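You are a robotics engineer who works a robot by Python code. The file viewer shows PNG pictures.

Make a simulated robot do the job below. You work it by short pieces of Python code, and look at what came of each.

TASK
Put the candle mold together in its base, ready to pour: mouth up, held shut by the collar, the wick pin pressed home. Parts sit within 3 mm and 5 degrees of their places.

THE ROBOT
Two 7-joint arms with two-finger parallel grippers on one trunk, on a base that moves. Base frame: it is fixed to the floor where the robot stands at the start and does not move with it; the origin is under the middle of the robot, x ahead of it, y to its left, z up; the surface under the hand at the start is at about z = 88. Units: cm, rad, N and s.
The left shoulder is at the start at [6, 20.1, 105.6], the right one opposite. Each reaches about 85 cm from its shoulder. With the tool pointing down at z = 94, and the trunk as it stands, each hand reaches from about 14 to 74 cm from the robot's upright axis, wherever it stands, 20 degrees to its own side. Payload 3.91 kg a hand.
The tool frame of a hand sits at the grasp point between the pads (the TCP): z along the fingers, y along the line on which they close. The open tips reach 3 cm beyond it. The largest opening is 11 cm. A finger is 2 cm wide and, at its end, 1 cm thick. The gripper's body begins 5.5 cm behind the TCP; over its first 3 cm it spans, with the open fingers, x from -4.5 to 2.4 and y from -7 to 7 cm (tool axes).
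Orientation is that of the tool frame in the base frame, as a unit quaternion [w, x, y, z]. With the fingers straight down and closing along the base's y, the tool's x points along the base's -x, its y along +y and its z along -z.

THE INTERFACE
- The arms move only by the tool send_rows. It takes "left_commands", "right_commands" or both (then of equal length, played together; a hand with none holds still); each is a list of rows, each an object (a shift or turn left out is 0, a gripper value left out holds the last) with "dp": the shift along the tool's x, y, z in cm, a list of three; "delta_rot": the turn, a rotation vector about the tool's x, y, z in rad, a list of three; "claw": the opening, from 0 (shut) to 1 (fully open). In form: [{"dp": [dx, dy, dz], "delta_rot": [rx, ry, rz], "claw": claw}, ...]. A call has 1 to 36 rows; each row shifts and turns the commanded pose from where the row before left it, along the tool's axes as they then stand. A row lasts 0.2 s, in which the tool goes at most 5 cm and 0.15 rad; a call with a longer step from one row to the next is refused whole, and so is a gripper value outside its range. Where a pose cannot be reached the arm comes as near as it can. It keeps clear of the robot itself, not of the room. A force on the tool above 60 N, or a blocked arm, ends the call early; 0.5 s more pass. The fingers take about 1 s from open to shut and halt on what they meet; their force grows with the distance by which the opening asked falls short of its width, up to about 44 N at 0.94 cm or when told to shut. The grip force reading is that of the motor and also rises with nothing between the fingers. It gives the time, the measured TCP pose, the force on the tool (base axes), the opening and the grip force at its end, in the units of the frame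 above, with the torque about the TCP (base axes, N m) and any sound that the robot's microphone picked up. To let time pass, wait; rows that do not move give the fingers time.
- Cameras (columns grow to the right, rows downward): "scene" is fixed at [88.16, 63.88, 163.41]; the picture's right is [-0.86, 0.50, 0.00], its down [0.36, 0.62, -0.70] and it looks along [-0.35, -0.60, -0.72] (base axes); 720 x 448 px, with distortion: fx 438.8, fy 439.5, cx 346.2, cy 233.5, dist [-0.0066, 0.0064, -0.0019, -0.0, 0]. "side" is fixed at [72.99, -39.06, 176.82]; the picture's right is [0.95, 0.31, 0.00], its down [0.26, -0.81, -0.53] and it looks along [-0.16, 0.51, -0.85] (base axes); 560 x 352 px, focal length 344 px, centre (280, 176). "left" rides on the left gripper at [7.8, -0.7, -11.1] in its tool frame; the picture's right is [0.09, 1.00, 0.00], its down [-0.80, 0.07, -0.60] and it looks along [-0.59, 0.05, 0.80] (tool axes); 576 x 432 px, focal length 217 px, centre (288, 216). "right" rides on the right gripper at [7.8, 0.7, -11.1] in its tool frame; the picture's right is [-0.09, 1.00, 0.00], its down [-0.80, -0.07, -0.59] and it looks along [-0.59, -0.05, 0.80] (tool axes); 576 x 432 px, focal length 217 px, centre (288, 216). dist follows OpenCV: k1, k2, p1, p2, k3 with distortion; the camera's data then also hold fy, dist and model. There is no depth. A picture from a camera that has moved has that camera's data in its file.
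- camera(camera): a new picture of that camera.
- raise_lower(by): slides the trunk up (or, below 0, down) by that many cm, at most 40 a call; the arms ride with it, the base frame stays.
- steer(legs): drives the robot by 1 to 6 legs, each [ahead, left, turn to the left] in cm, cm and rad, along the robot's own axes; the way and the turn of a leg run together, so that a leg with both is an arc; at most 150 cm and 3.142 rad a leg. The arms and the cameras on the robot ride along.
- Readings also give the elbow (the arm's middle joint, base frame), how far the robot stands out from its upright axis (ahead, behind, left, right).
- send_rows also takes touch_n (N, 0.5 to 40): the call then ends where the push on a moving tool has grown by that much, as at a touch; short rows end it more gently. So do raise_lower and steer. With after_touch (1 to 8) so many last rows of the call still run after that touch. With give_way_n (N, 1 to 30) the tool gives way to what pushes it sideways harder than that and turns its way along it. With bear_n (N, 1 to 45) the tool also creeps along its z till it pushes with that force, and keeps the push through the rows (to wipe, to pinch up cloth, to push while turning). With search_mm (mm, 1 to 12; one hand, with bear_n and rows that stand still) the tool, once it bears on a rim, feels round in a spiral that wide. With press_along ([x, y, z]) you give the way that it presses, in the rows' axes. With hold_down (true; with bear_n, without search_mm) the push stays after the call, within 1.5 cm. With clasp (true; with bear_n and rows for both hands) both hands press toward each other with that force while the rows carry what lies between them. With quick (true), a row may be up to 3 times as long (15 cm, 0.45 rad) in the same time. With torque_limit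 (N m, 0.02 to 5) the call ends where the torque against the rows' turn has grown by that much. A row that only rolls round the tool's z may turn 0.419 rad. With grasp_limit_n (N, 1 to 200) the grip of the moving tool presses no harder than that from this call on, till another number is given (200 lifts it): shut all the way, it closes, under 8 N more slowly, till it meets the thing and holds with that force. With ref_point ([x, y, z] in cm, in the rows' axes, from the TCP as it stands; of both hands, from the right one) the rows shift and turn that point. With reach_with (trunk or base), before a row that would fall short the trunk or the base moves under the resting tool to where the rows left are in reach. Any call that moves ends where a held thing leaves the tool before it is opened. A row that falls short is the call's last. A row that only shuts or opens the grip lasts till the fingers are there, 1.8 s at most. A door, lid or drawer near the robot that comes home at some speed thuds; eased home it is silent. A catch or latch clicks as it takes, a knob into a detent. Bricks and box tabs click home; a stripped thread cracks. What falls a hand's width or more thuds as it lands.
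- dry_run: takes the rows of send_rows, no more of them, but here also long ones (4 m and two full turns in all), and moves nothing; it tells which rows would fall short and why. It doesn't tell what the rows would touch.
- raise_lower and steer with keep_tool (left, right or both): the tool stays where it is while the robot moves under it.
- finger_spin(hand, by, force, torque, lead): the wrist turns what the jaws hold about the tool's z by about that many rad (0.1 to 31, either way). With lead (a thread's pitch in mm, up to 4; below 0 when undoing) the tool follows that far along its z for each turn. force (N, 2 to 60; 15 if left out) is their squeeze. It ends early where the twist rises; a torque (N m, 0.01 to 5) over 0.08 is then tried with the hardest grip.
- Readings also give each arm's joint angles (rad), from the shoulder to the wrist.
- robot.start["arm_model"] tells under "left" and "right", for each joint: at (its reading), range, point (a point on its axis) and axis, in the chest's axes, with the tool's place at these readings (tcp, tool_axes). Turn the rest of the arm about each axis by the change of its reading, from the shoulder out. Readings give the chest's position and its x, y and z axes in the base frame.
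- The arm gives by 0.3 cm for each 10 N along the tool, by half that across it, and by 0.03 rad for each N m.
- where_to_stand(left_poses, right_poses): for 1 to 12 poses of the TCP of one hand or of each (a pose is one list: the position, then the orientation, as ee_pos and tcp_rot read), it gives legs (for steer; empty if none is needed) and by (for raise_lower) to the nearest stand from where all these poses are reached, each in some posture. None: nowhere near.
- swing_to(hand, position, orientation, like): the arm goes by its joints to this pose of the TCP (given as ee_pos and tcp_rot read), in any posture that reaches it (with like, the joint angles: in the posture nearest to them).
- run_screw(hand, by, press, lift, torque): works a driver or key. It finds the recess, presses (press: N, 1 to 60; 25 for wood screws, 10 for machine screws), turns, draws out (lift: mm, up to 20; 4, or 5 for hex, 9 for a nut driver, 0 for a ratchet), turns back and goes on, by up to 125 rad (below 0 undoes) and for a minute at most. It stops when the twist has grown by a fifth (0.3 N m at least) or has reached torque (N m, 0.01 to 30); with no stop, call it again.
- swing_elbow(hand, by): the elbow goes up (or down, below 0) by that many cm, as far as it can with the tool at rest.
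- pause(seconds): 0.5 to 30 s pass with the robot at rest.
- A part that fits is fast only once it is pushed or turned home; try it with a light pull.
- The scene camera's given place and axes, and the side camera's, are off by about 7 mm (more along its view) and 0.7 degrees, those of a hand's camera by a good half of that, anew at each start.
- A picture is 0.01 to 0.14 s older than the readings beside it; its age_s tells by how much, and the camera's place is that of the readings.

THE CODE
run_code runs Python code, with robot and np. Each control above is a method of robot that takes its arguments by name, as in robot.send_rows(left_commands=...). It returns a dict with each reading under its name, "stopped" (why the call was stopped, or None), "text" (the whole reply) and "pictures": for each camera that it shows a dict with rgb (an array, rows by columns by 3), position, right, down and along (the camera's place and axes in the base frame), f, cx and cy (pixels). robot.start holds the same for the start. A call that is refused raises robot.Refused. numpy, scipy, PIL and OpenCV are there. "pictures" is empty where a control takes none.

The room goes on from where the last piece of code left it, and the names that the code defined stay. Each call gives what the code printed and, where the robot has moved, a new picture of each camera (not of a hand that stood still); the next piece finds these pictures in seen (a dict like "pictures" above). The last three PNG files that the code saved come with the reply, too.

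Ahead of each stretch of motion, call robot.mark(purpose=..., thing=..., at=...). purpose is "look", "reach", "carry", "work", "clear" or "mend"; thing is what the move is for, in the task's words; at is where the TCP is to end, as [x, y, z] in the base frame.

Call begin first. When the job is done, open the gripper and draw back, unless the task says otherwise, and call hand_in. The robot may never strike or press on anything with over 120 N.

Request:
begin()

```text
The code runs in /workdir/runs/start0.
time: 0.0
left_ee_pos: [38.39, 22.91, 127.25]
left_tcp_rot: [-0.001, 0.0, 1.0, 0.001]
left_wrist_force: [0.3, 0.1, 0.5]
left_wrist_torque: [0.01, -0.04, -0.04]
left_grip_width: 11.0
left_finger_force: 0.0
left_joint angles: [-0.333, 0.113, 0.026, 1.225, -0.351, 1.909, 0.26]
left_elbow: [9.93, 30.29, 137.88]
right_ee_pos: [42.53, -13.28, 124.57]
right_tcp_rot: [-0.002, 0.0, 1.0, 0.0]
right_wrist_force: [-0.2, -0.3, 0.4]
right_wrist_torque: [0.0, -0.01, -0.01]
right_grip_width: 11.0
right_finger_force: 0.0
right_joint angles: [-0.775, 0.33, -0.398, 1.176, -0.202, 1.791, 0.356]
right_elbow: [13.72, -23.94, 138.44]
trunk travel left (down, up): [-50.0, 9.0]
robot x, y, heading: [0.06, -0.08, -0.001]
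stands out: [47.3, 28.7, 37.7, 30.9]
chest position: [0.17, -0.01, 105.69]
chest axes: [[1.0, 0.0, -0.0014], [0.0, 1.0, -0.0003], [0.0014, 0.0003, 1.0]]
at 0 s; pictures: scene, right, left, side
```

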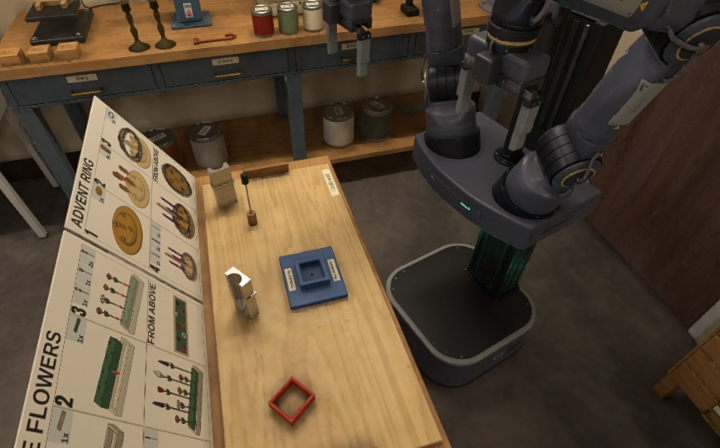

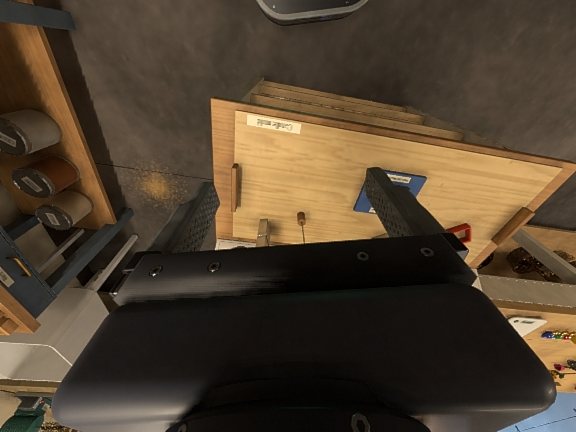

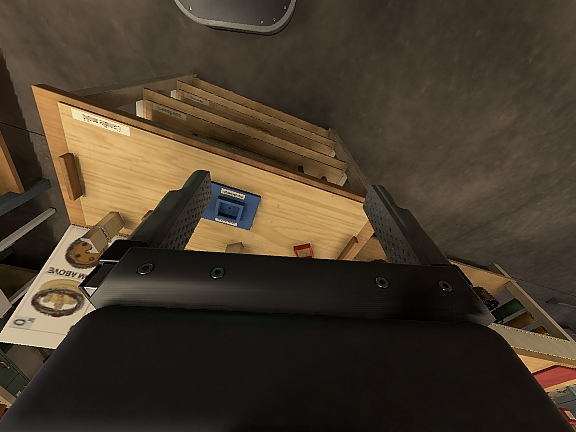

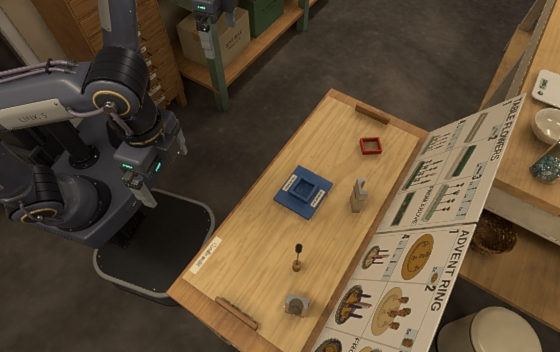

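```python
from PIL import Image
import cv2, os
print(robot.start.keys())
P=robot.start['pictures']
for k,v in P.items():
    print(k,{a:(b if a!='rgb' else b.shape) for a,b in v.items()})
def crop(p,box,s,name):
    im=Image.fromarray(p['rgb']).crop(box)
    im=im.resize((im.width*s,im.height*s),Image.BICUBIC); im.save(name)
crop(P['scene'],(190,140,370,320),6,'a.png')
crop(P['side'],(260,120,400,330),6,'b.png')
crop(P['scene'],(200,240,380,440),5,'c.png')
print(os.getcwd())
print(robot.start['arm_model'])
```

```text
dict_keys(['stopped', 'text', 'time', 'left_ee_pos', 'left_tcp_rot', 'left_wrist_force', 'left_wrist_torque', 'left_grip_width', 'left_finger_force', 'left_joint angles', 'left_elbow', 'right_ee_pos', 'right_tcp_rot', 'right_wrist_force', 'right_wrist_torque', 'right_grip_width', 'right_finger_force', 'right_joint angles', 'right_elbow', 'trunk travel left (down, up)', 'robot x, y, heading', 'stands out', 'chest position', 'chest axes', 'pictures', 'arm_model'])
scene {'position': array([ 88.16,  63.88, 163.41]), 'right': array([-0.8636,  0.5042,  0.    ]), 'down': array([ 0.3614,  0.619 , -0.6973]), 'along': array([-0.3515, -0.6021, -0.7168]), 'f': 438.8, 'cx': 346.2, 'cy': 233.5, 'fy': 439.5, 'dist': array([-0.0066,  0.0064, -0.0019, -0.    ,  0.    ]), 'model': 'radial', 'age_s': 0.086, 'rgb': (448, 720, 3)}
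right {'position': array([ 34.74, -12.56, 135.64]), 'right': array([8.730e-02, 9.962e-01, 1.000e-04]), 'down': array([ 0.8013, -0.0702,  0.594 ]), 'along': array([ 0.5918, -0.0518, -0.8044]), 'f': 216.9, 'cx': 288.0, 'cy': 216.0, 'age_s': 0.05, 'rgb': (432, 576, 3)}
left {'position': array([ 30.32,  22.25, 138.38]), 'right': array([-8.690e-02,  9.962e-01,  6.000e-04]), 'down': array([0.8021, 0.0697, 0.593 ]), 'along': array([ 0.5907,  0.0521, -0.8052]), 'f': 216.9, 'cx': 288.0, 'cy': 216.0, 'age_s': 0.047, 'rgb': (432, 576, 3)}
side {'position': array([ 72.99, -39.06, 176.82]), 'right': array([0.9513, 0.3083, 0.    ]), 'down': array([ 0.2609, -0.805 , -0.5329]), 'along': array([-0.1643,  0.5069, -0.8462]), 'f': 344.2, 'cx': 280.0, 'cy': 176.0, 'age_s': 0.057, 'rgb': (352, 560, 3)}
/workdir/runs/start0
{'left': {'at': [-0.33371, 0.11345, 0.02635, 1.22574, -0.35064, 1.90974, 0.26023], 'range': [[-2.25147, 2.25147], [-1.46608, 2.05949], [-2.56563, 2.56563], [0.03491, 2.6529], [-2.86234, 2.86234], [-2.00713, 2.00713], [-3.00197, 3.00197]], 'point': [[5.87, 14.6, -15.08], [5.85, 20.11, 0.04], [6.92, 23.21, 9.63], [9.42, 30.44, 32.02], [18.51, 28.02, 35.36], [37.84, 22.87, 42.45], [37.85, 22.87, 35.45]], 'axis': [[-0.0013, 0.3426, 0.9395], [0.328, 0.8876, -0.3233], [-0.1056, -0.3056, -0.9463], [0.3527, 0.8782, -0.323], [-0.9107, 0.2428, -0.3342], [0.2573, 0.9663, 0.0007], [-0.0019, -0.0002, 1.0]], 'slides': [False, False, False, False, False, False, False], 'tcp': [37.87, 22.87, 21.95], 'tool_axes': [[-1.0, 0.0, -0.0019], [0.0, 1.0, 0.0003], [0.0019, 0.0002, -1.0]]}, 'right': {'at': [-0.7751, 0.32952, -0.39881, 1.176, -0.20193, 1.79071, 0.35605], 'range': [[-2.25147, 2.25147], [-1.46608, 2.05949], [-2.56563, 2.56563], [0.03491, 2.6529], [-2.86234, 2.86234], [-2.00713, 2.00713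], [-3.00197, 3.00197]], 'point': [[5.87, -14.65, -15.09], [5.85, -20.17, 0.02], [8.18, -21.31, 9.83], [13.62, -23.96, 32.7], [22.75, -20.56, 34.9], [42.15, -13.35, 39.56], [42.16, -13.34, 32.56]], 'axis': [[0.0013, 0.3432, -0.9393], [-0.7002, 0.6709, 0.2441], [0.2298, -0.112, 0.9668], [-0.3828, 0.9029, 0.1956], [0.9144, 0.34, 0.2199], [-0.3485, 0.9373, -0.0001], [0.0018, 0.0005, -1.0]], 'slides': [False, False, False, False, False, False, False], 'tcp': [42.18, -13.34, 19.06], 'tool_axes': [[-1.0, 0.0001, -0.0018], [0.0001, 1.0, 0.0005], [0.0018, 0.0005, -1.0]]}}
at 0 s; pictures: a.png, b.png, c.png
```

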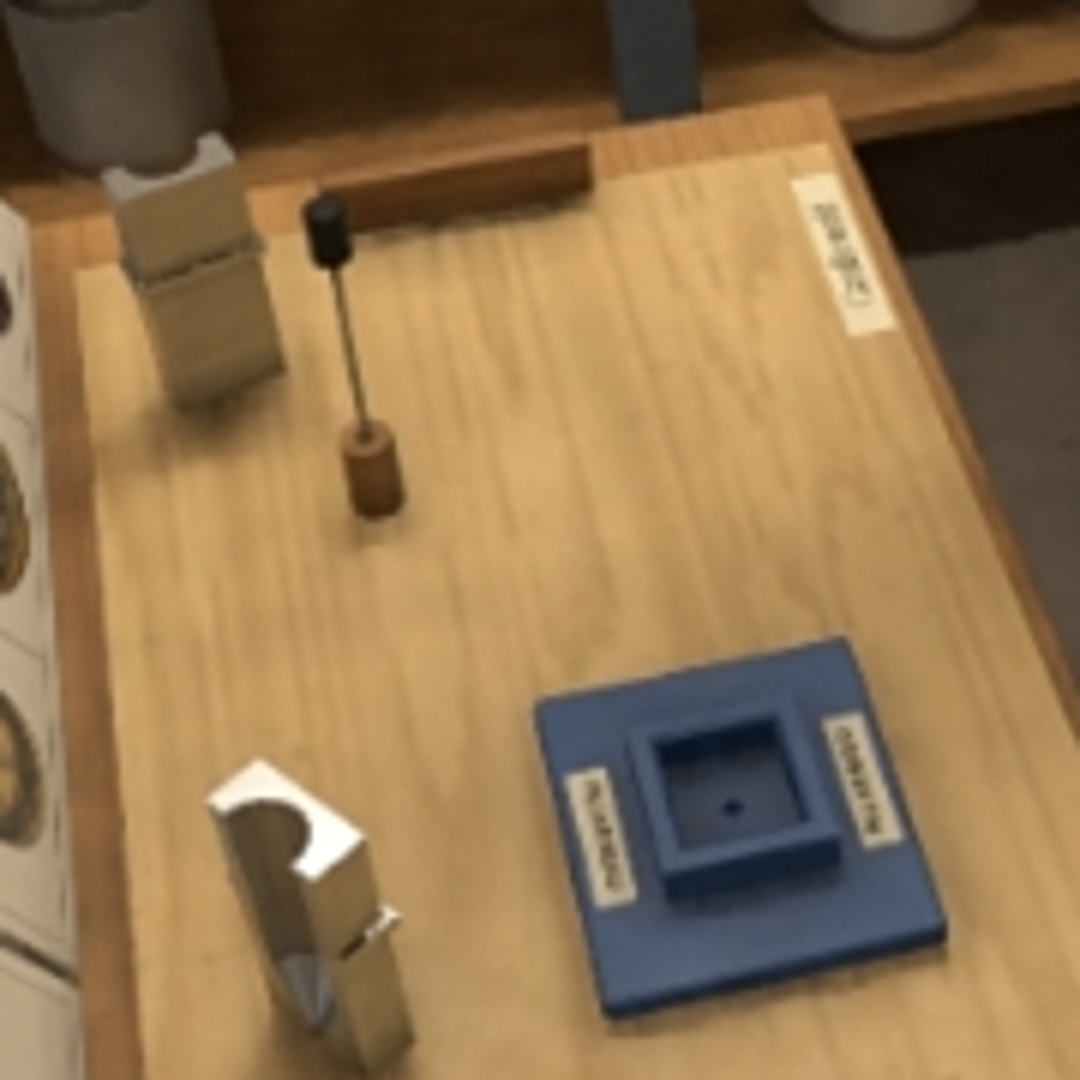

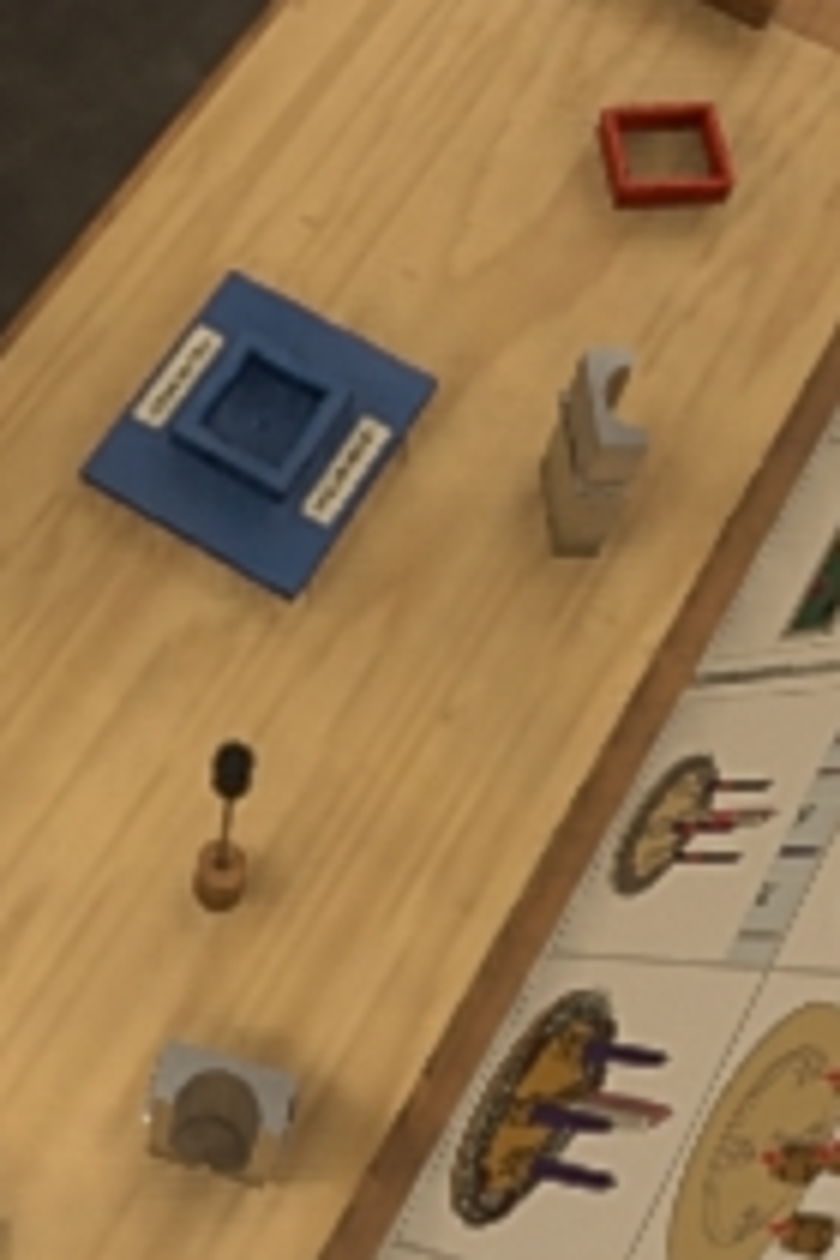

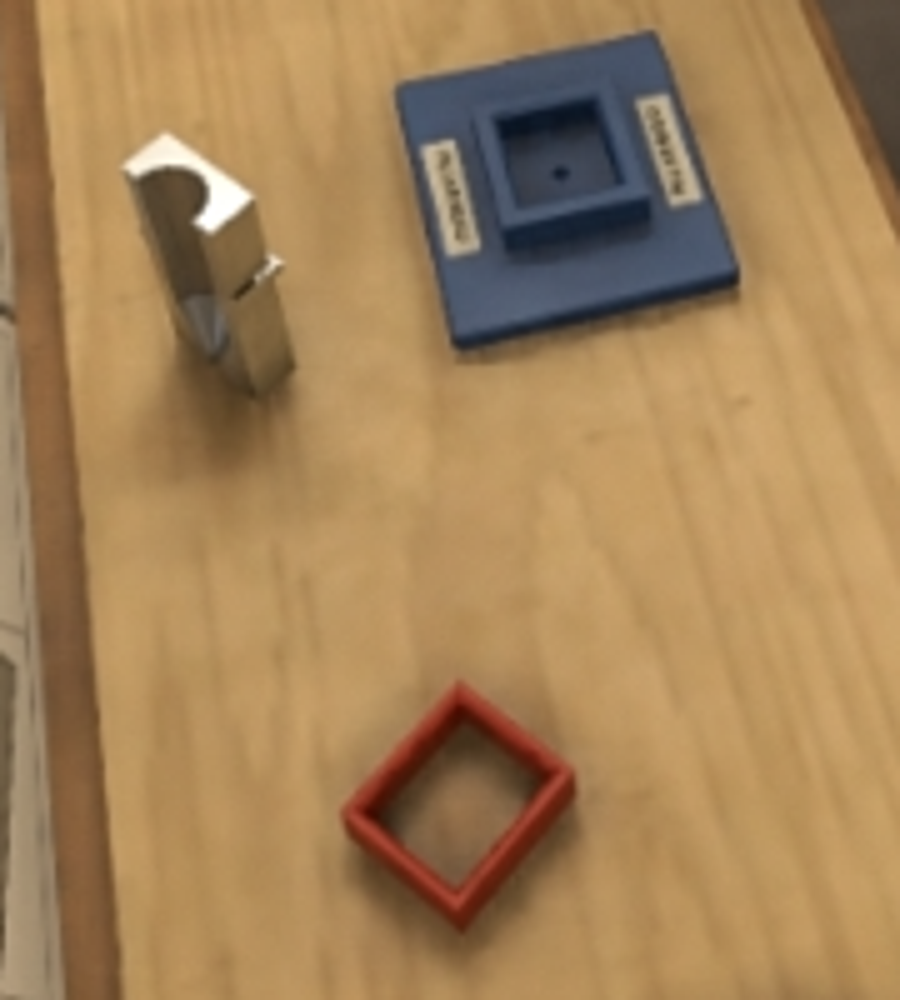

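```python
def avg(cam,n=8):
    ps=[robot.camera(camera=cam)['pictures'][cam] for i in range(n)]
    p=dict(ps[-1]); p['rgb']=np.mean([q['rgb'].astype(float) for q in ps],0).round().astype(np.uint8); return p
S0=avg('scene'); D0=avg('side'); L0=avg('left',4); R0=avg('right',4)
def proj(p,X):
    X=np.atleast_2d(np.array(X,float))-p['position']
    z=X@p['along']; x=X@p['right']/z; y=X@p['down']/z
    if 'dist' in p:
        k1,k2,p1,p2,k3=p['dist']; r2=x*x+y*y; d=1+k1*r2+k2*r2**2+k3*r2**3
        x,y=x*d+2*p1*x*y+p2*(r2+2*x*x), y*d+p1*(r2+2*y*y)+2*p2*x*y
    return np.stack([p['cx']+p['f']*x,p['cy']+p.get('fy',p['f'])*y],1)
def ray(p,u,v):
    x=(u-p['cx'])/p['f']; y=(v-p['cy'])/p.get('fy',p['f'])
    if 'dist' in p:
        K=np.eye(3); xy=cv2.undistortPoints(np.array([[[x,y]]]),K,np.array(p['dist']))[0,0]; x,y=xy
    d=p['along']+x*p['right']+y*p['down']; return d/np.linalg.norm(d)
def onz(p,u,v,z):
    d=ray(p,u,v); return p['position']+d*(z-p['position'][2])/d[2]
def tri(obs):
    A=np.zeros((3,3));b=np.zeros(3)
    for p,u,v in obs:
        d=ray(p,u,v); M=np.eye(3)-np.outer(d,d); A+=M;b+=M@p['position']
    X=np.linalg.solve(A,b)
    return X,[np.round(proj(p,X)[0]-[u,v],1) for p,u,v in obs]
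from PIL import ImageDraw
def zoom(p,box,s,name,pts=None,lines=None,grid=10,gamma=1.0):
    # pixel centre convention: pixel index i has centre coordinate i
    x0,y0,x1,y1=box
    a=p['rgb']
    if gamma!=1: a=(255*(a/255.)**gamma).astype(np.uint8)
    im=Image.fromarray(a).crop(box).resize(((x1-x0)*s,(y1-y0)*s),Image.LANCZOS)
    d=ImageDraw.Draw(im)
    T=lambda u,v:((u-x0+.5)*s,(v-y0+.5)*s)
    if grid:
        for u in range((x0//grid+1)*grid,x1,grid):
            X=T(u,0)[0]; d.line([X,0,X,8],fill='cyan'); d.text((X+2,8),str(u),fill='cyan')
        for v in range((y0//grid+1)*grid,y1,grid):
            Y=T(0,v)[1]; d.line([0,Y,8,Y],fill='cyan'); d.text((10,Y-5),str(v),fill='cyan')
    if pts is not None:
        for u,v in pts:
            X,Y=T(u,v); d.ellipse([X-2,Y-2,X+2,Y+2],outline='lime')
    if lines is not None:
        for a,b in lines: d.line([*T(*a),*T(*b)],fill='lime')
    im.save(name)
zoom(S0,(270,235,360,320),12,'a.png')
zoom(D0,(265,155,345,230),13,'b.png')
zoom(L0,(195,175,275,245),12,'c.png')
```

```text
at 0 s; pictures: a.png, b.png, c.png
```

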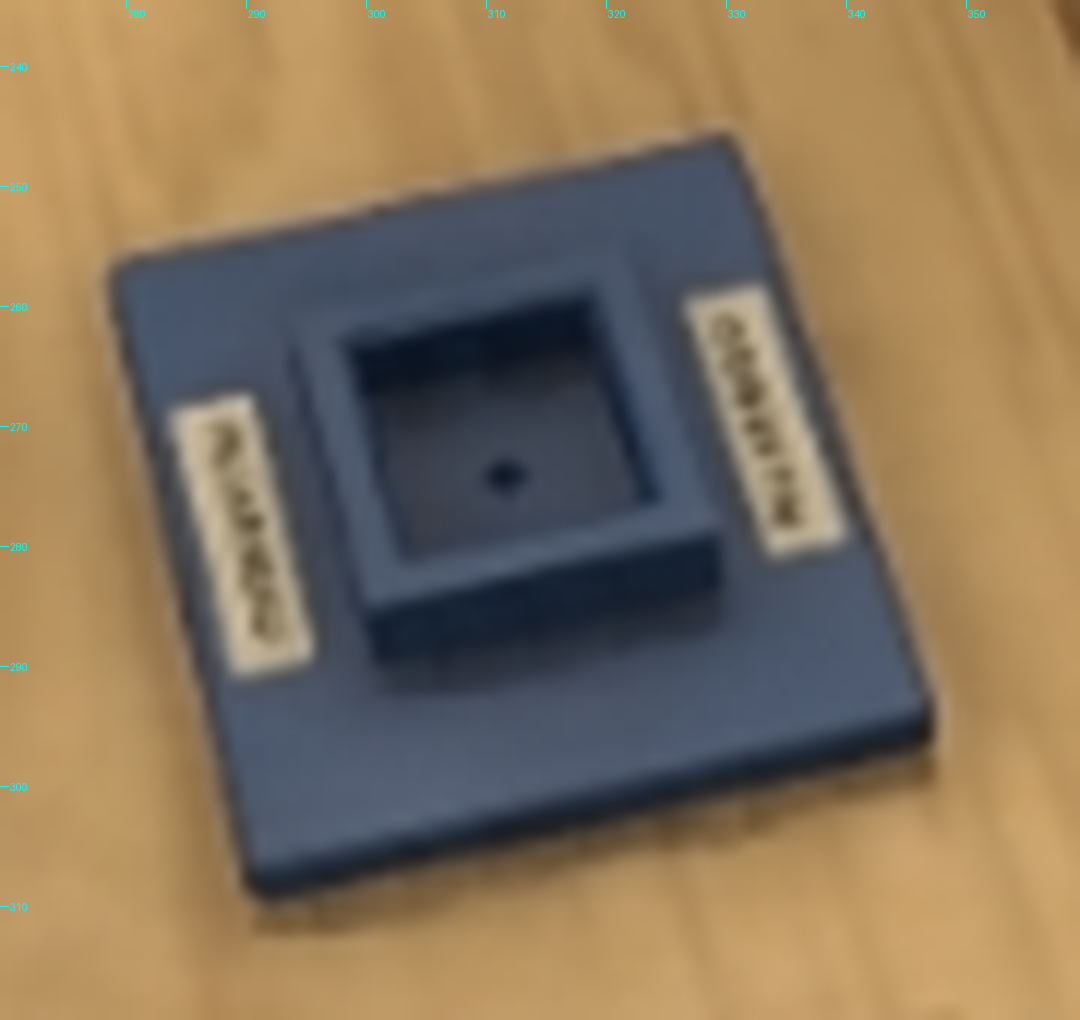

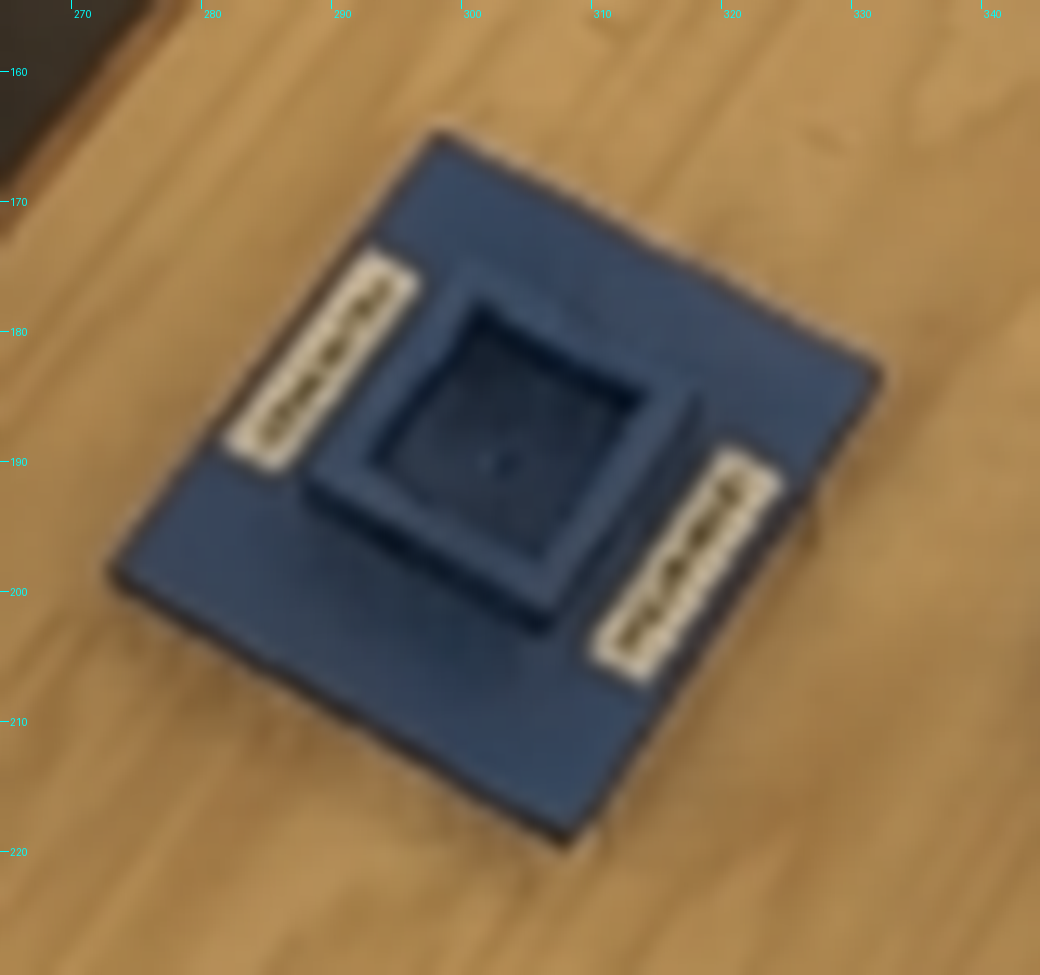

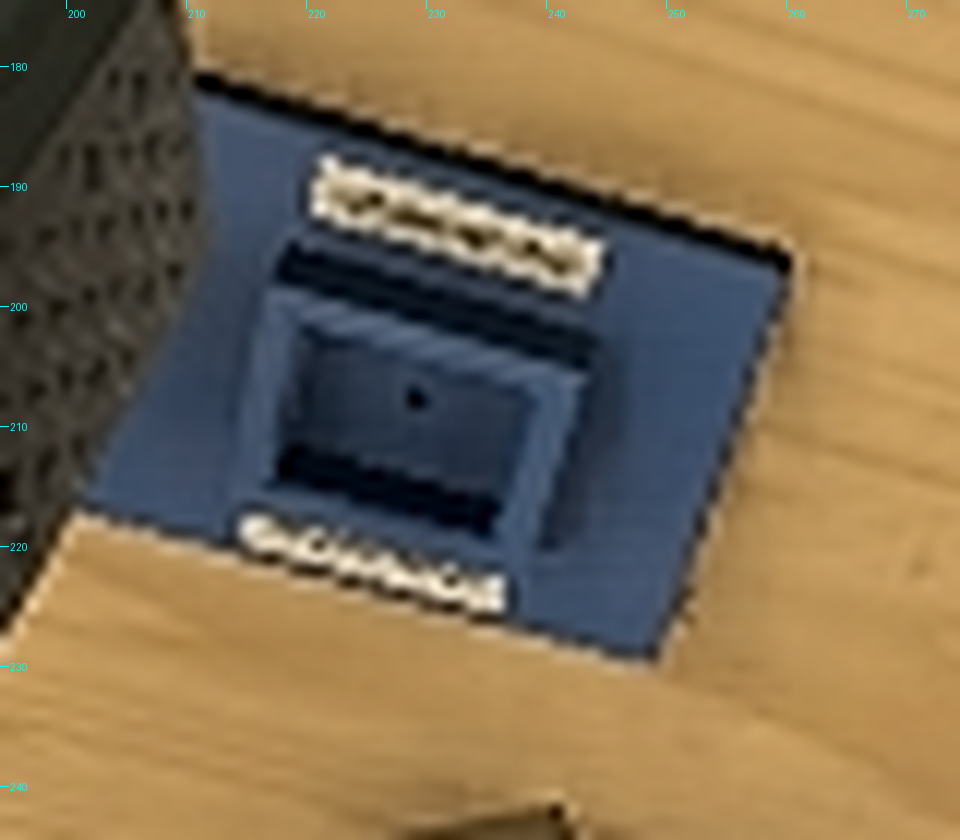

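```python
def Z(box,s): return lambda X,Y:(box[0]+X/s-.5,box[1]+Y/s-.5)
a=Z((270,235),12); b=Z((265,155),13); c=Z((195,175),12)
print('hole',tri([(S0,*a(505,476)),(D0,*b(502,463)),(L0,*c(416,398))]))
print('hole SD',tri([(S0,*a(505,476)),(D0,*b(502,463))]))
# plate corners
print(tri([(S0,*a(108,265)),(D0,*b(570,838))]))
print(tri([(S0,*a(730,131)),(D0,*b(106,565))]))
print(tri([(S0,*a(937,705)),(D0,*b(438,127)),(L0,*c(792,274))]))
print(tri([(S0,*a(247,870)),(D0,*b(886,370)),(L0,*c(655,662))]))
print('inner')
print(tri([(S0,*a(343,343)),(D0,*b(540,562)),(L0,*c(268,481))]))
print(tri([(S0,*a(597,288)),(D0,*b(368,462)),(L0,*c(298,325))]))
print(tri([(S0,*a(662,500)),(D0,*b(478,298)),(L0,*c(540,389))]))
print(tri([(S0,*a(402,565)),(D0,*b(650,392)),(L0,*c(497,538))]))
zoom(S0,(215,255,275,330),14,'a.png')
zoom(D0,(335,170,385,220),18,'b.png')
zoom(D0,(272,235,322,325),11,'c.png')
```

```text
hole (array([64.35042412,  9.60815392, 90.65575019]), [array([ 2.6, -0.5]), array([0.5, 1.5]), array([0.4, 1.3])])
hole SD (array([64.55409122,  9.71772707, 91.00468221]), [array([ 1.9, -0.8]), array([1.3, 0.8])])
(array([68.45564723,  1.52485137, 90.81060871]), [array([ 2.1, -0.8]), array([1.6, 0.9])])
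(array([57.12001601,  4.52271587, 91.08592727]), [array([ 2. , -0.9]), array([1.5, 0.9])])
(array([60.38316235, 17.81907142, 90.68417327]), [array([ 2.4, -0.2]), array([0.2, 1.2]), array([0.1, 1.3])])
(array([71.85053851, 14.7293085 , 90.37169375]), [array([ 2.6, -0.4]), array([0.4, 1.5]), array([0.5, 1.2])])
inner
(array([65.91346626,  6.60996843, 92.12653455]), [array([ 2.7, -0.4]), array([0.3, 1.7]), array([0.6, 1.5])])
(array([61.58966647,  7.77691282, 92.27957191]), [array([ 2.1, -0.4]), array([-0.1,  1.5]), array([0.8, 1.5])])
(array([62.79929504, 12.64227993, 92.2122181 ]), [array([ 2.5, -0.3]), array([0.3, 1.4]), array([0.3, 1.3])])
(array([67.13492457, 11.50934225, 92.01455929]), [array([ 3.1, -0.5]), array([0.6, 1.7]), array([0.5, 1.4])])
at 0 s; pictures: a.png, b.png, c.png
```

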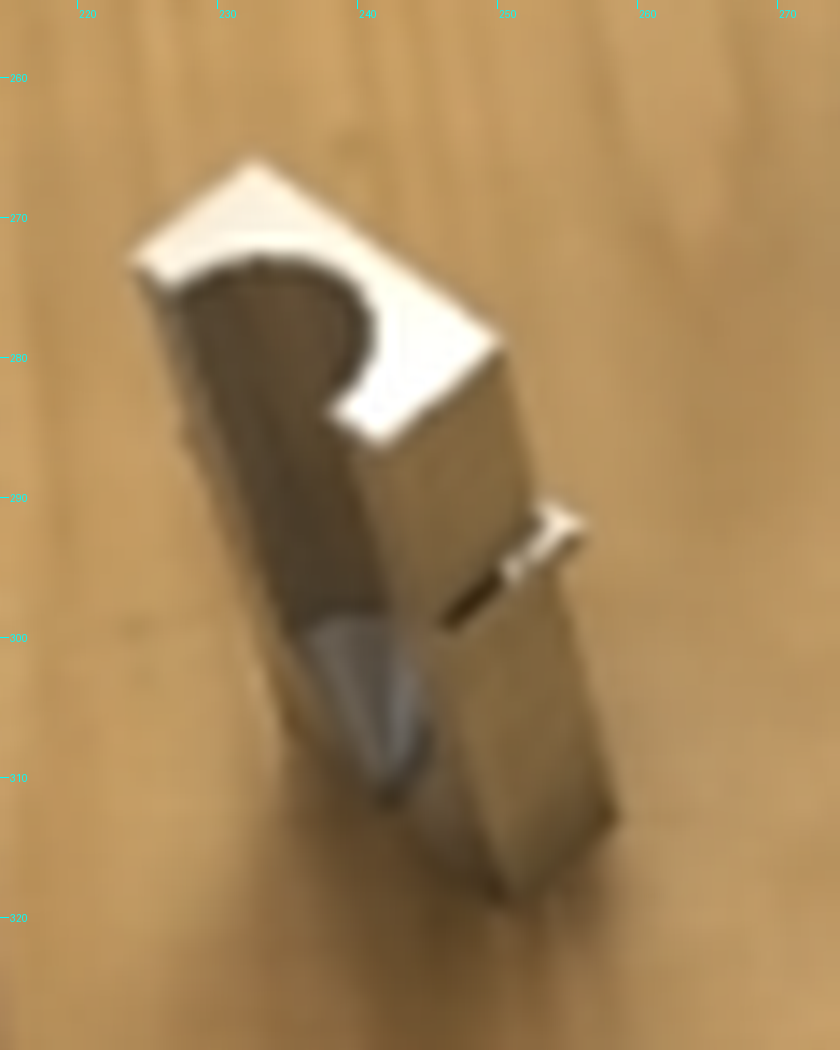

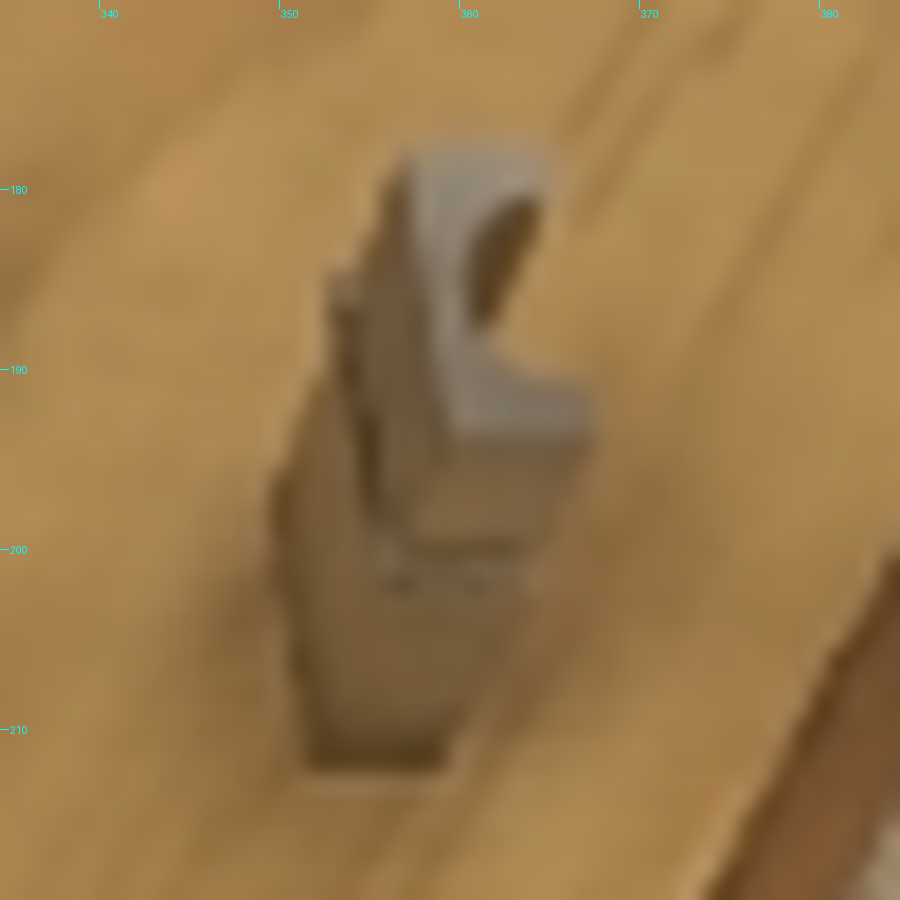

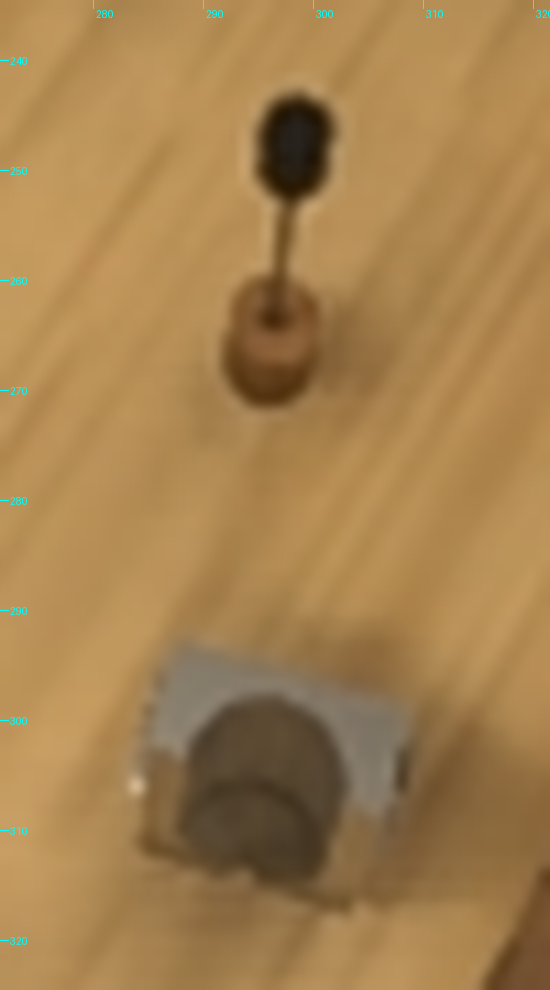

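```python
a=Z((215,255),14); b=Z((335,170),18); c=Z((272,235),11)
A1=tri([(S0,*a(255,158)),(D0,*b(452,438))]);print(A1)
A2=tri([(S0,*a(503,342)),(D0,*b(408,143))]);print(A2)
A3=tri([(S0,*a(381,447)),(D0,*b(548,143))]);print(A3)
A4=tri([(S0,*a(126,260)),(D0,*b(596,438))]);print(A4)
print('bottom',tri([(S0,*a(620,820)),(D0,*b(270,490))]))
print('bottom',tri([(S0,*a(290,740)),(D0,*b(447,772))]))
zoom(S0,(200,155,270,235),13,'a.png')
zoom(S0,(262,370,322,430),16,'b.png')
zoom(D0,(352,128,392,164),22,'c.png')
```

```text
(array([ 79.44897351,   7.71161861, 100.54460394]), [array([ 2.2, -0.6]), array([1.6, 0.6])])
(array([ 77.82939206,  12.32419909, 100.60066338]), [array([ 1.8, -0.6]), array([1.2, 0.5])])
(array([ 79.78430854,  13.04229406, 100.47365497]), [array([ 1.9, -0.6]), array([1.3, 0.5])])
(array([ 81.45250929,   8.42152587, 100.41170683]), [array([ 2.6, -0.7]), array([1.8, 0.7])])
bottom (array([77.76689773, 12.42947488, 89.83909067]), [array([ 2.3, -0.8]), array([1.5, 0.7])])
bottom (array([81.38179926,  8.55058093, 89.53739583]), [array([ 2. , -0.6]), array([1.4, 0.6])])
at 0 s; pictures: a.png, b.png, c.png
```

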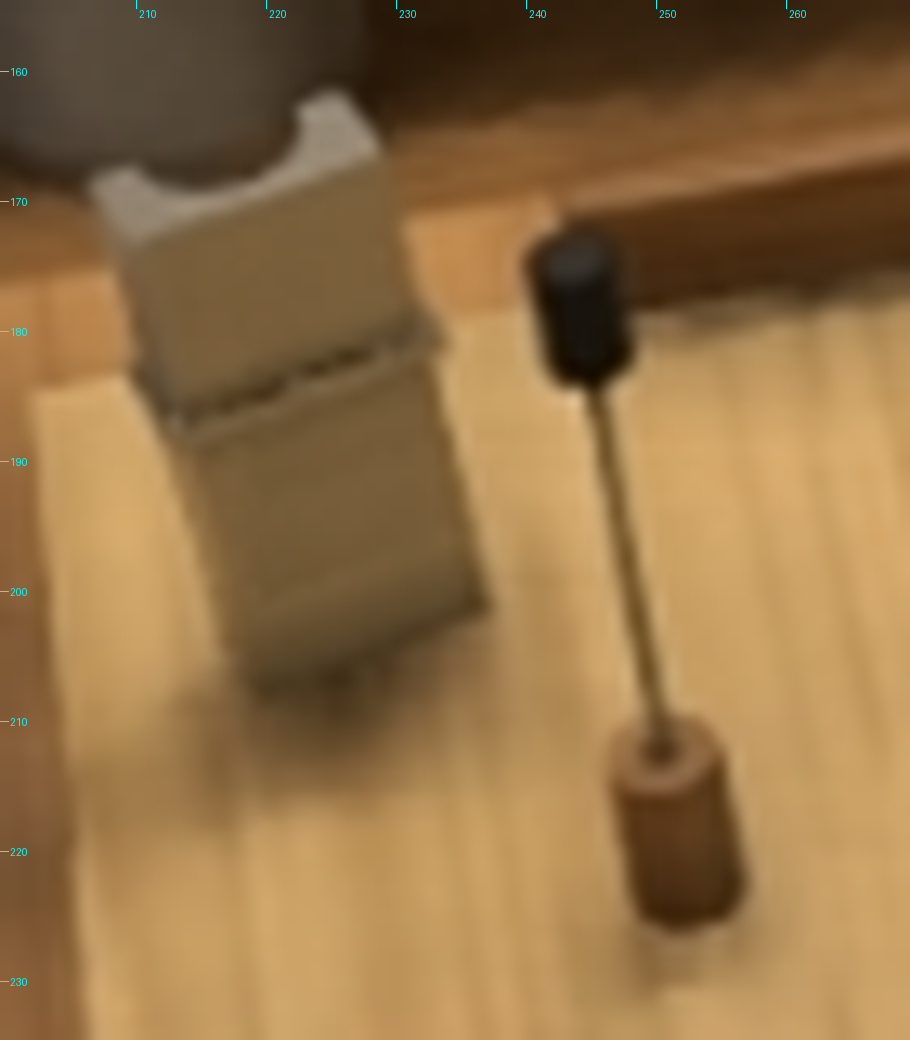

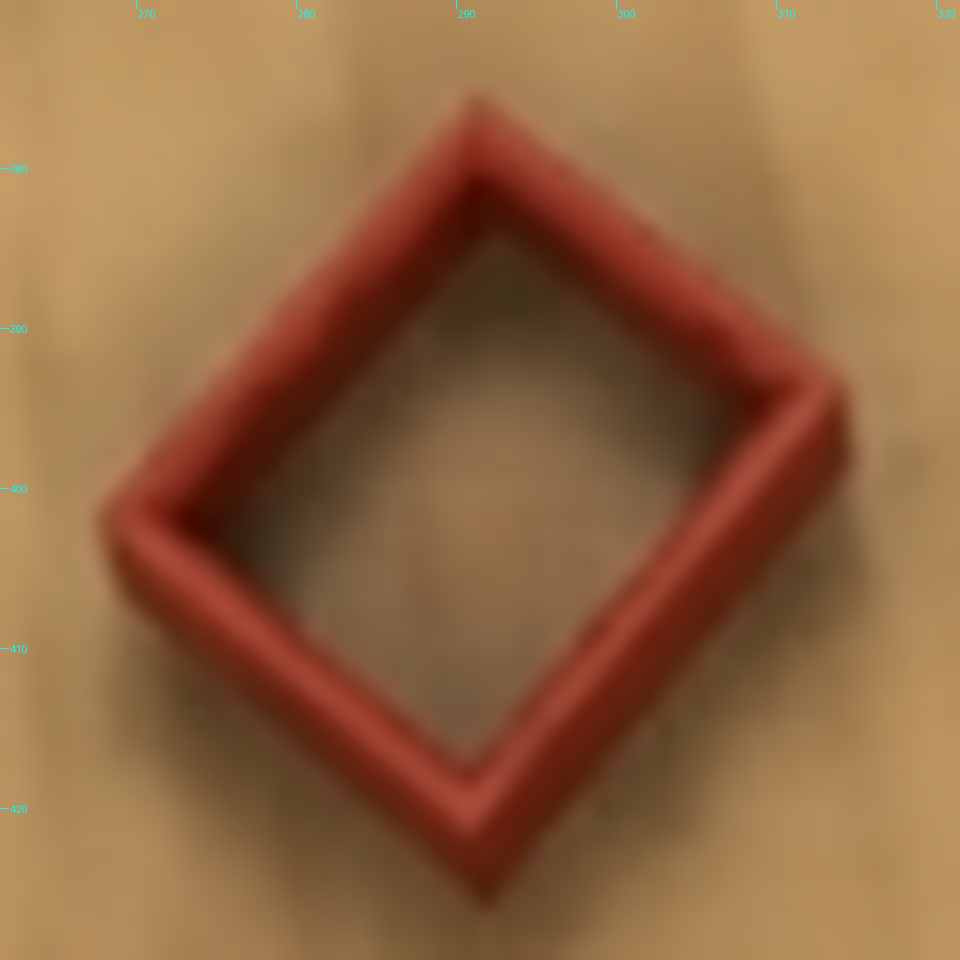

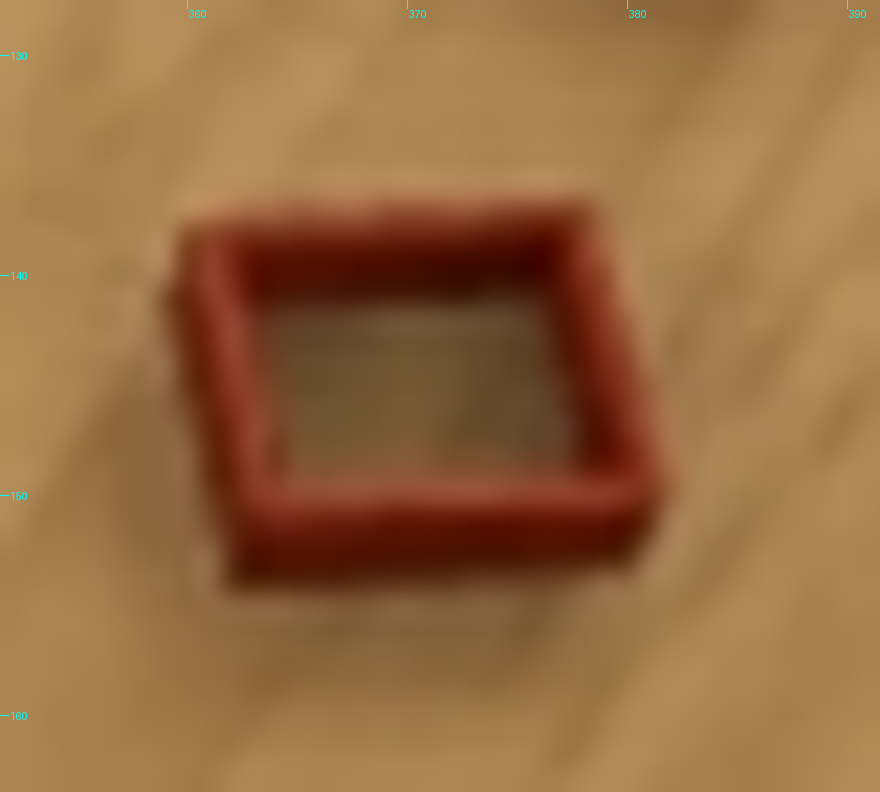

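```python
a=Z((200,155),13); c=Z((272,235),11)
print('half B')
B1=tri([(S0,*a(128,243)),(D0,*c(412,705))]);print(B1)
B2=tri([(S0,*a(385,152)),(D0,*c(180,640))]);print(B2)
B3=tri([(S0,*a(340,88)),(D0,*c(150,748))]);print(B3)
B4=tri([(S0,*a(85,180)),(D0,*c(385,815))]);print(B4)
print('pin top',tri([(S0,*a(572,256)),(D0,*c(297,132))]))
print('holder top',tri([(S0,*a(664,750)),(D0,*c(275,318))]))
a=Z((262,370),16); b=Z((352,128),22)
C=[tri([(S0,*a(*s)),(D0,*b(*d))]) for s,d in [((478,95),(232,515)),((845,385),(180,215)),((470,835),(595,200)),((98,520),(670,500))]]
for x in C: print(x)
for i in range(4): print(np.linalg.norm(C[i][0]-C[(i+1)%4][0]), np.degrees(np.arctan2(*(C[(i+1)%4][0]-C[i][0])[1::-1])))
print(np.mean([x[0] for x in C],0))
zoom(R0,(215,95,400,255),6,'a.png')
zoom(L0,(30,85,380,275),3,'b.png',grid=20)
zoom(S0,(0,80,460,448),2,'c.png',grid=50)
```

```text
half B
(array([ 74.26001084, -21.09707206, 100.82480473]), [array([ 2.8, -0.7]), array([2.8, 1.4])])
(array([ 69.52909848, -21.32082505, 100.86623858]), [array([ 2.3, -0.7]), array([2.3, 1.2])])
(array([ 69.59474219, -23.44782567, 100.94247063]), [array([ 2.3, -0.7]), array([2.4, 1.3])])
(array([ 74.33203191, -23.21705621, 100.84051039]), [array([ 2.8, -0.7]), array([2.9, 1.5])])
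pin top (array([ 68.95102226, -12.03540734, 104.57000912]), [array([ 2.1, -0.7]), array([2., 1.])])
holder top (array([ 69.07099757, -12.1835655 ,  93.36432127]), [array([ 2.2, -0.7]), array([2., 1.])])
(array([78.0445525 , 28.44098379, 91.43029641]), [array([ 2.5, -1. ]), array([1.4, 0.6])])
(array([76.22089242, 33.39201879, 91.55433246]), [array([ 2. , -0.8]), array([1. , 0.5])])
(array([81.74455223, 35.61367976, 91.46578679]), [array([ 1.5, -0.6]), array([0.8, 0.3])])
(array([83.66411232, 30.68421919, 91.37281876]), [array([ 1.7, -0.6]), array([0.9, 0.3])])
5.277676444061657 110.22072811903374
5.954362730309996 21.910393082496245
5.290835043642874 -68.72377729392305
6.051021511333684 -158.2389325202883
[79.91852737 32.03272538 91.45580861]
at 0 s; pictures: a.png, b.png, c.png
```

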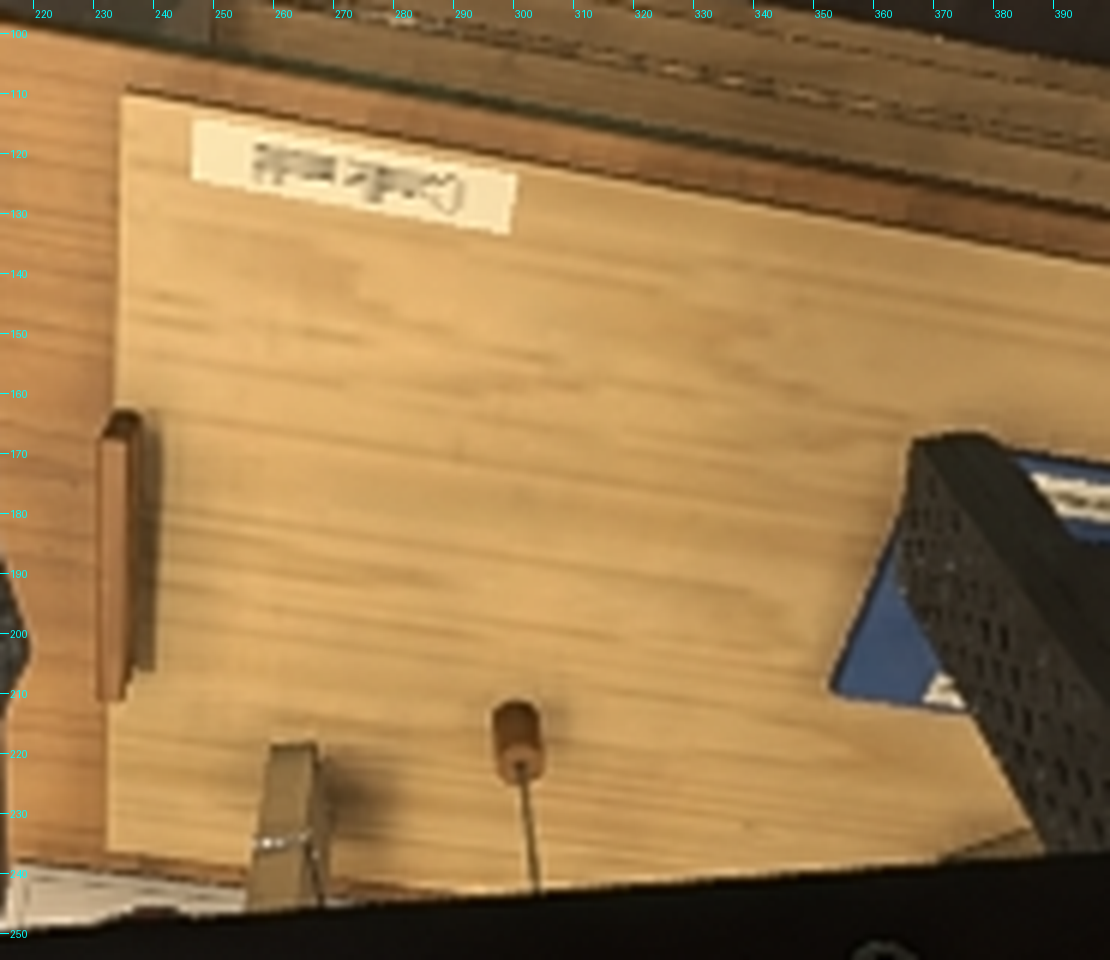

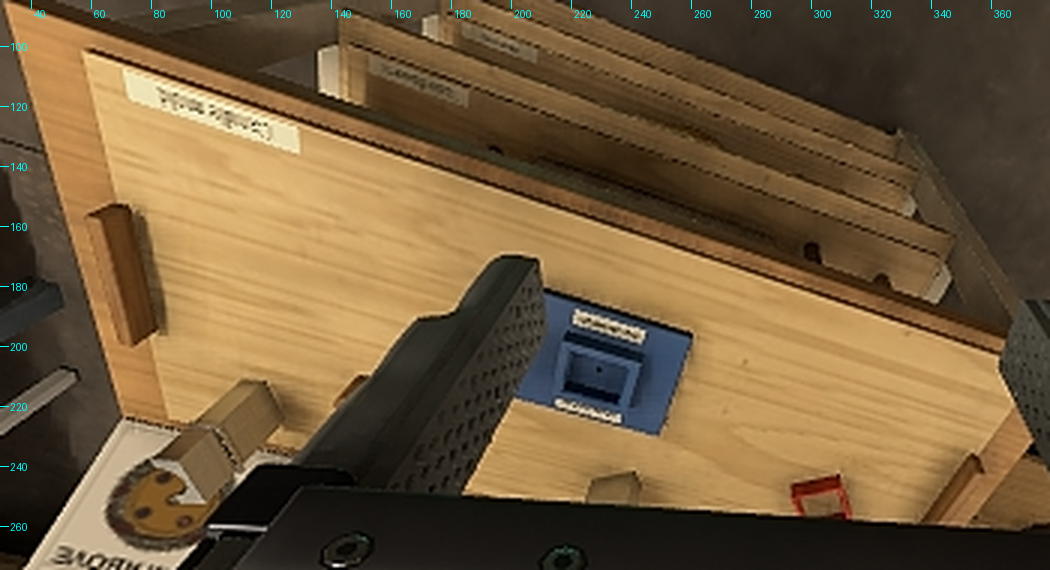

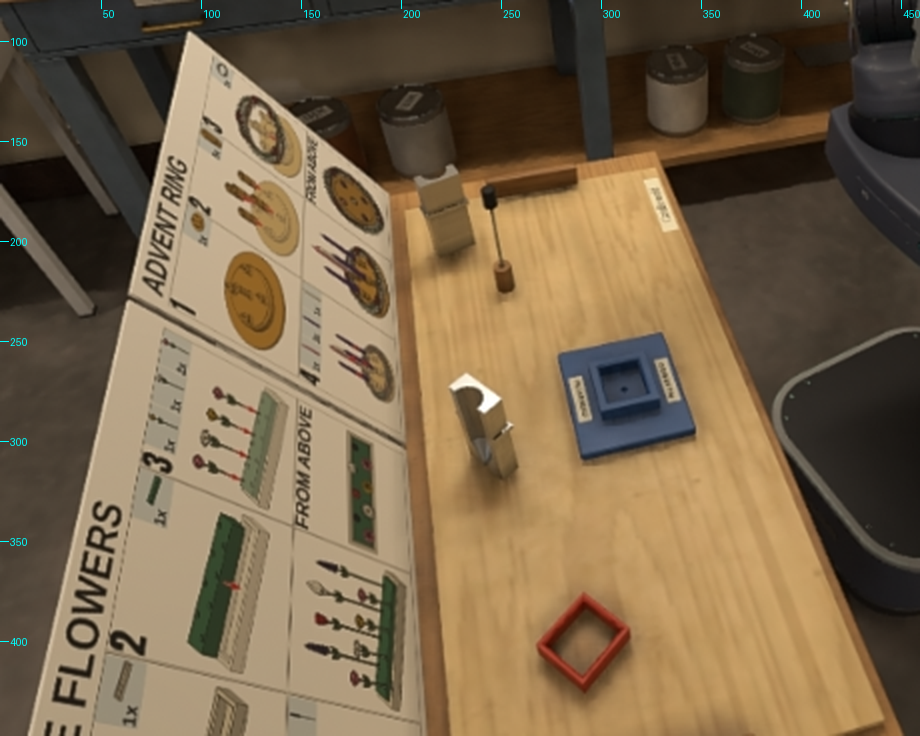

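```python
print('board top corner',tri([(S0,95,96),(D0,413,352)]))
zoom(D0,(150,70,560,352),3,'a.png',grid=20)
for n,(u,v) in dict(tfl=(331,89),tfr=(167,293),tbl=(428,133)).items(): print(n,onz(D0,u,v,88.5))
for n,(u,v) in dict(tfr=(328,156),tfl=(449,440),tbr=(195,177),b2=(212,447)).items(): print(n,onz(S0,u,v,88.5))
print('board mid top',tri([(S0,64,229),(D0,477,228)]))
for n,(u,v) in dict(a=(388,292),b=(400,272),c=(455,244),d=(535,315)).items(): print(n,onz(S0,u,v,25),onz(S0,u,v,30))
```

```text
board top corner (array([ 90.31057357, -28.34568671, 120.81073961]), [array([2.6, 0.1]), array([3.2, 1.3])])
tfl [61.9061492  54.78984765 88.5       ]
tfr [ 39.6403635  -27.70762735  88.5       ]
tbl [97.02329671 44.77435931 88.5       ]
tfr [ 40.31198596 -28.45101837  88.5       ]
tfl [60.66029947 50.16140344 88.5       ]
tbr [ 76.19246219 -38.25799007  88.5       ]
b2 [94.52929386 31.65714628 88.5       ]
board mid top (array([101.83364587,  -0.89614959, 113.94086434]), [array([2.5, 0. ]), array([2. , 0.3])])
a [ 22.23527626 -16.7266151   25.        ] [ 24.61677774 -13.8147368   30.        ]
b [ 12.41229095 -22.58368484  25.        ] [ 15.14864342 -19.46022249  30.        ]
c [-16.94714507 -23.32206051  25.        ] [-13.15019597 -20.17192466  30.        ]
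d [-19.16129234  19.82174257  25.        ] [-15.28435814  21.41332762  30.        ]
at 0 s; pictures: a.png
```

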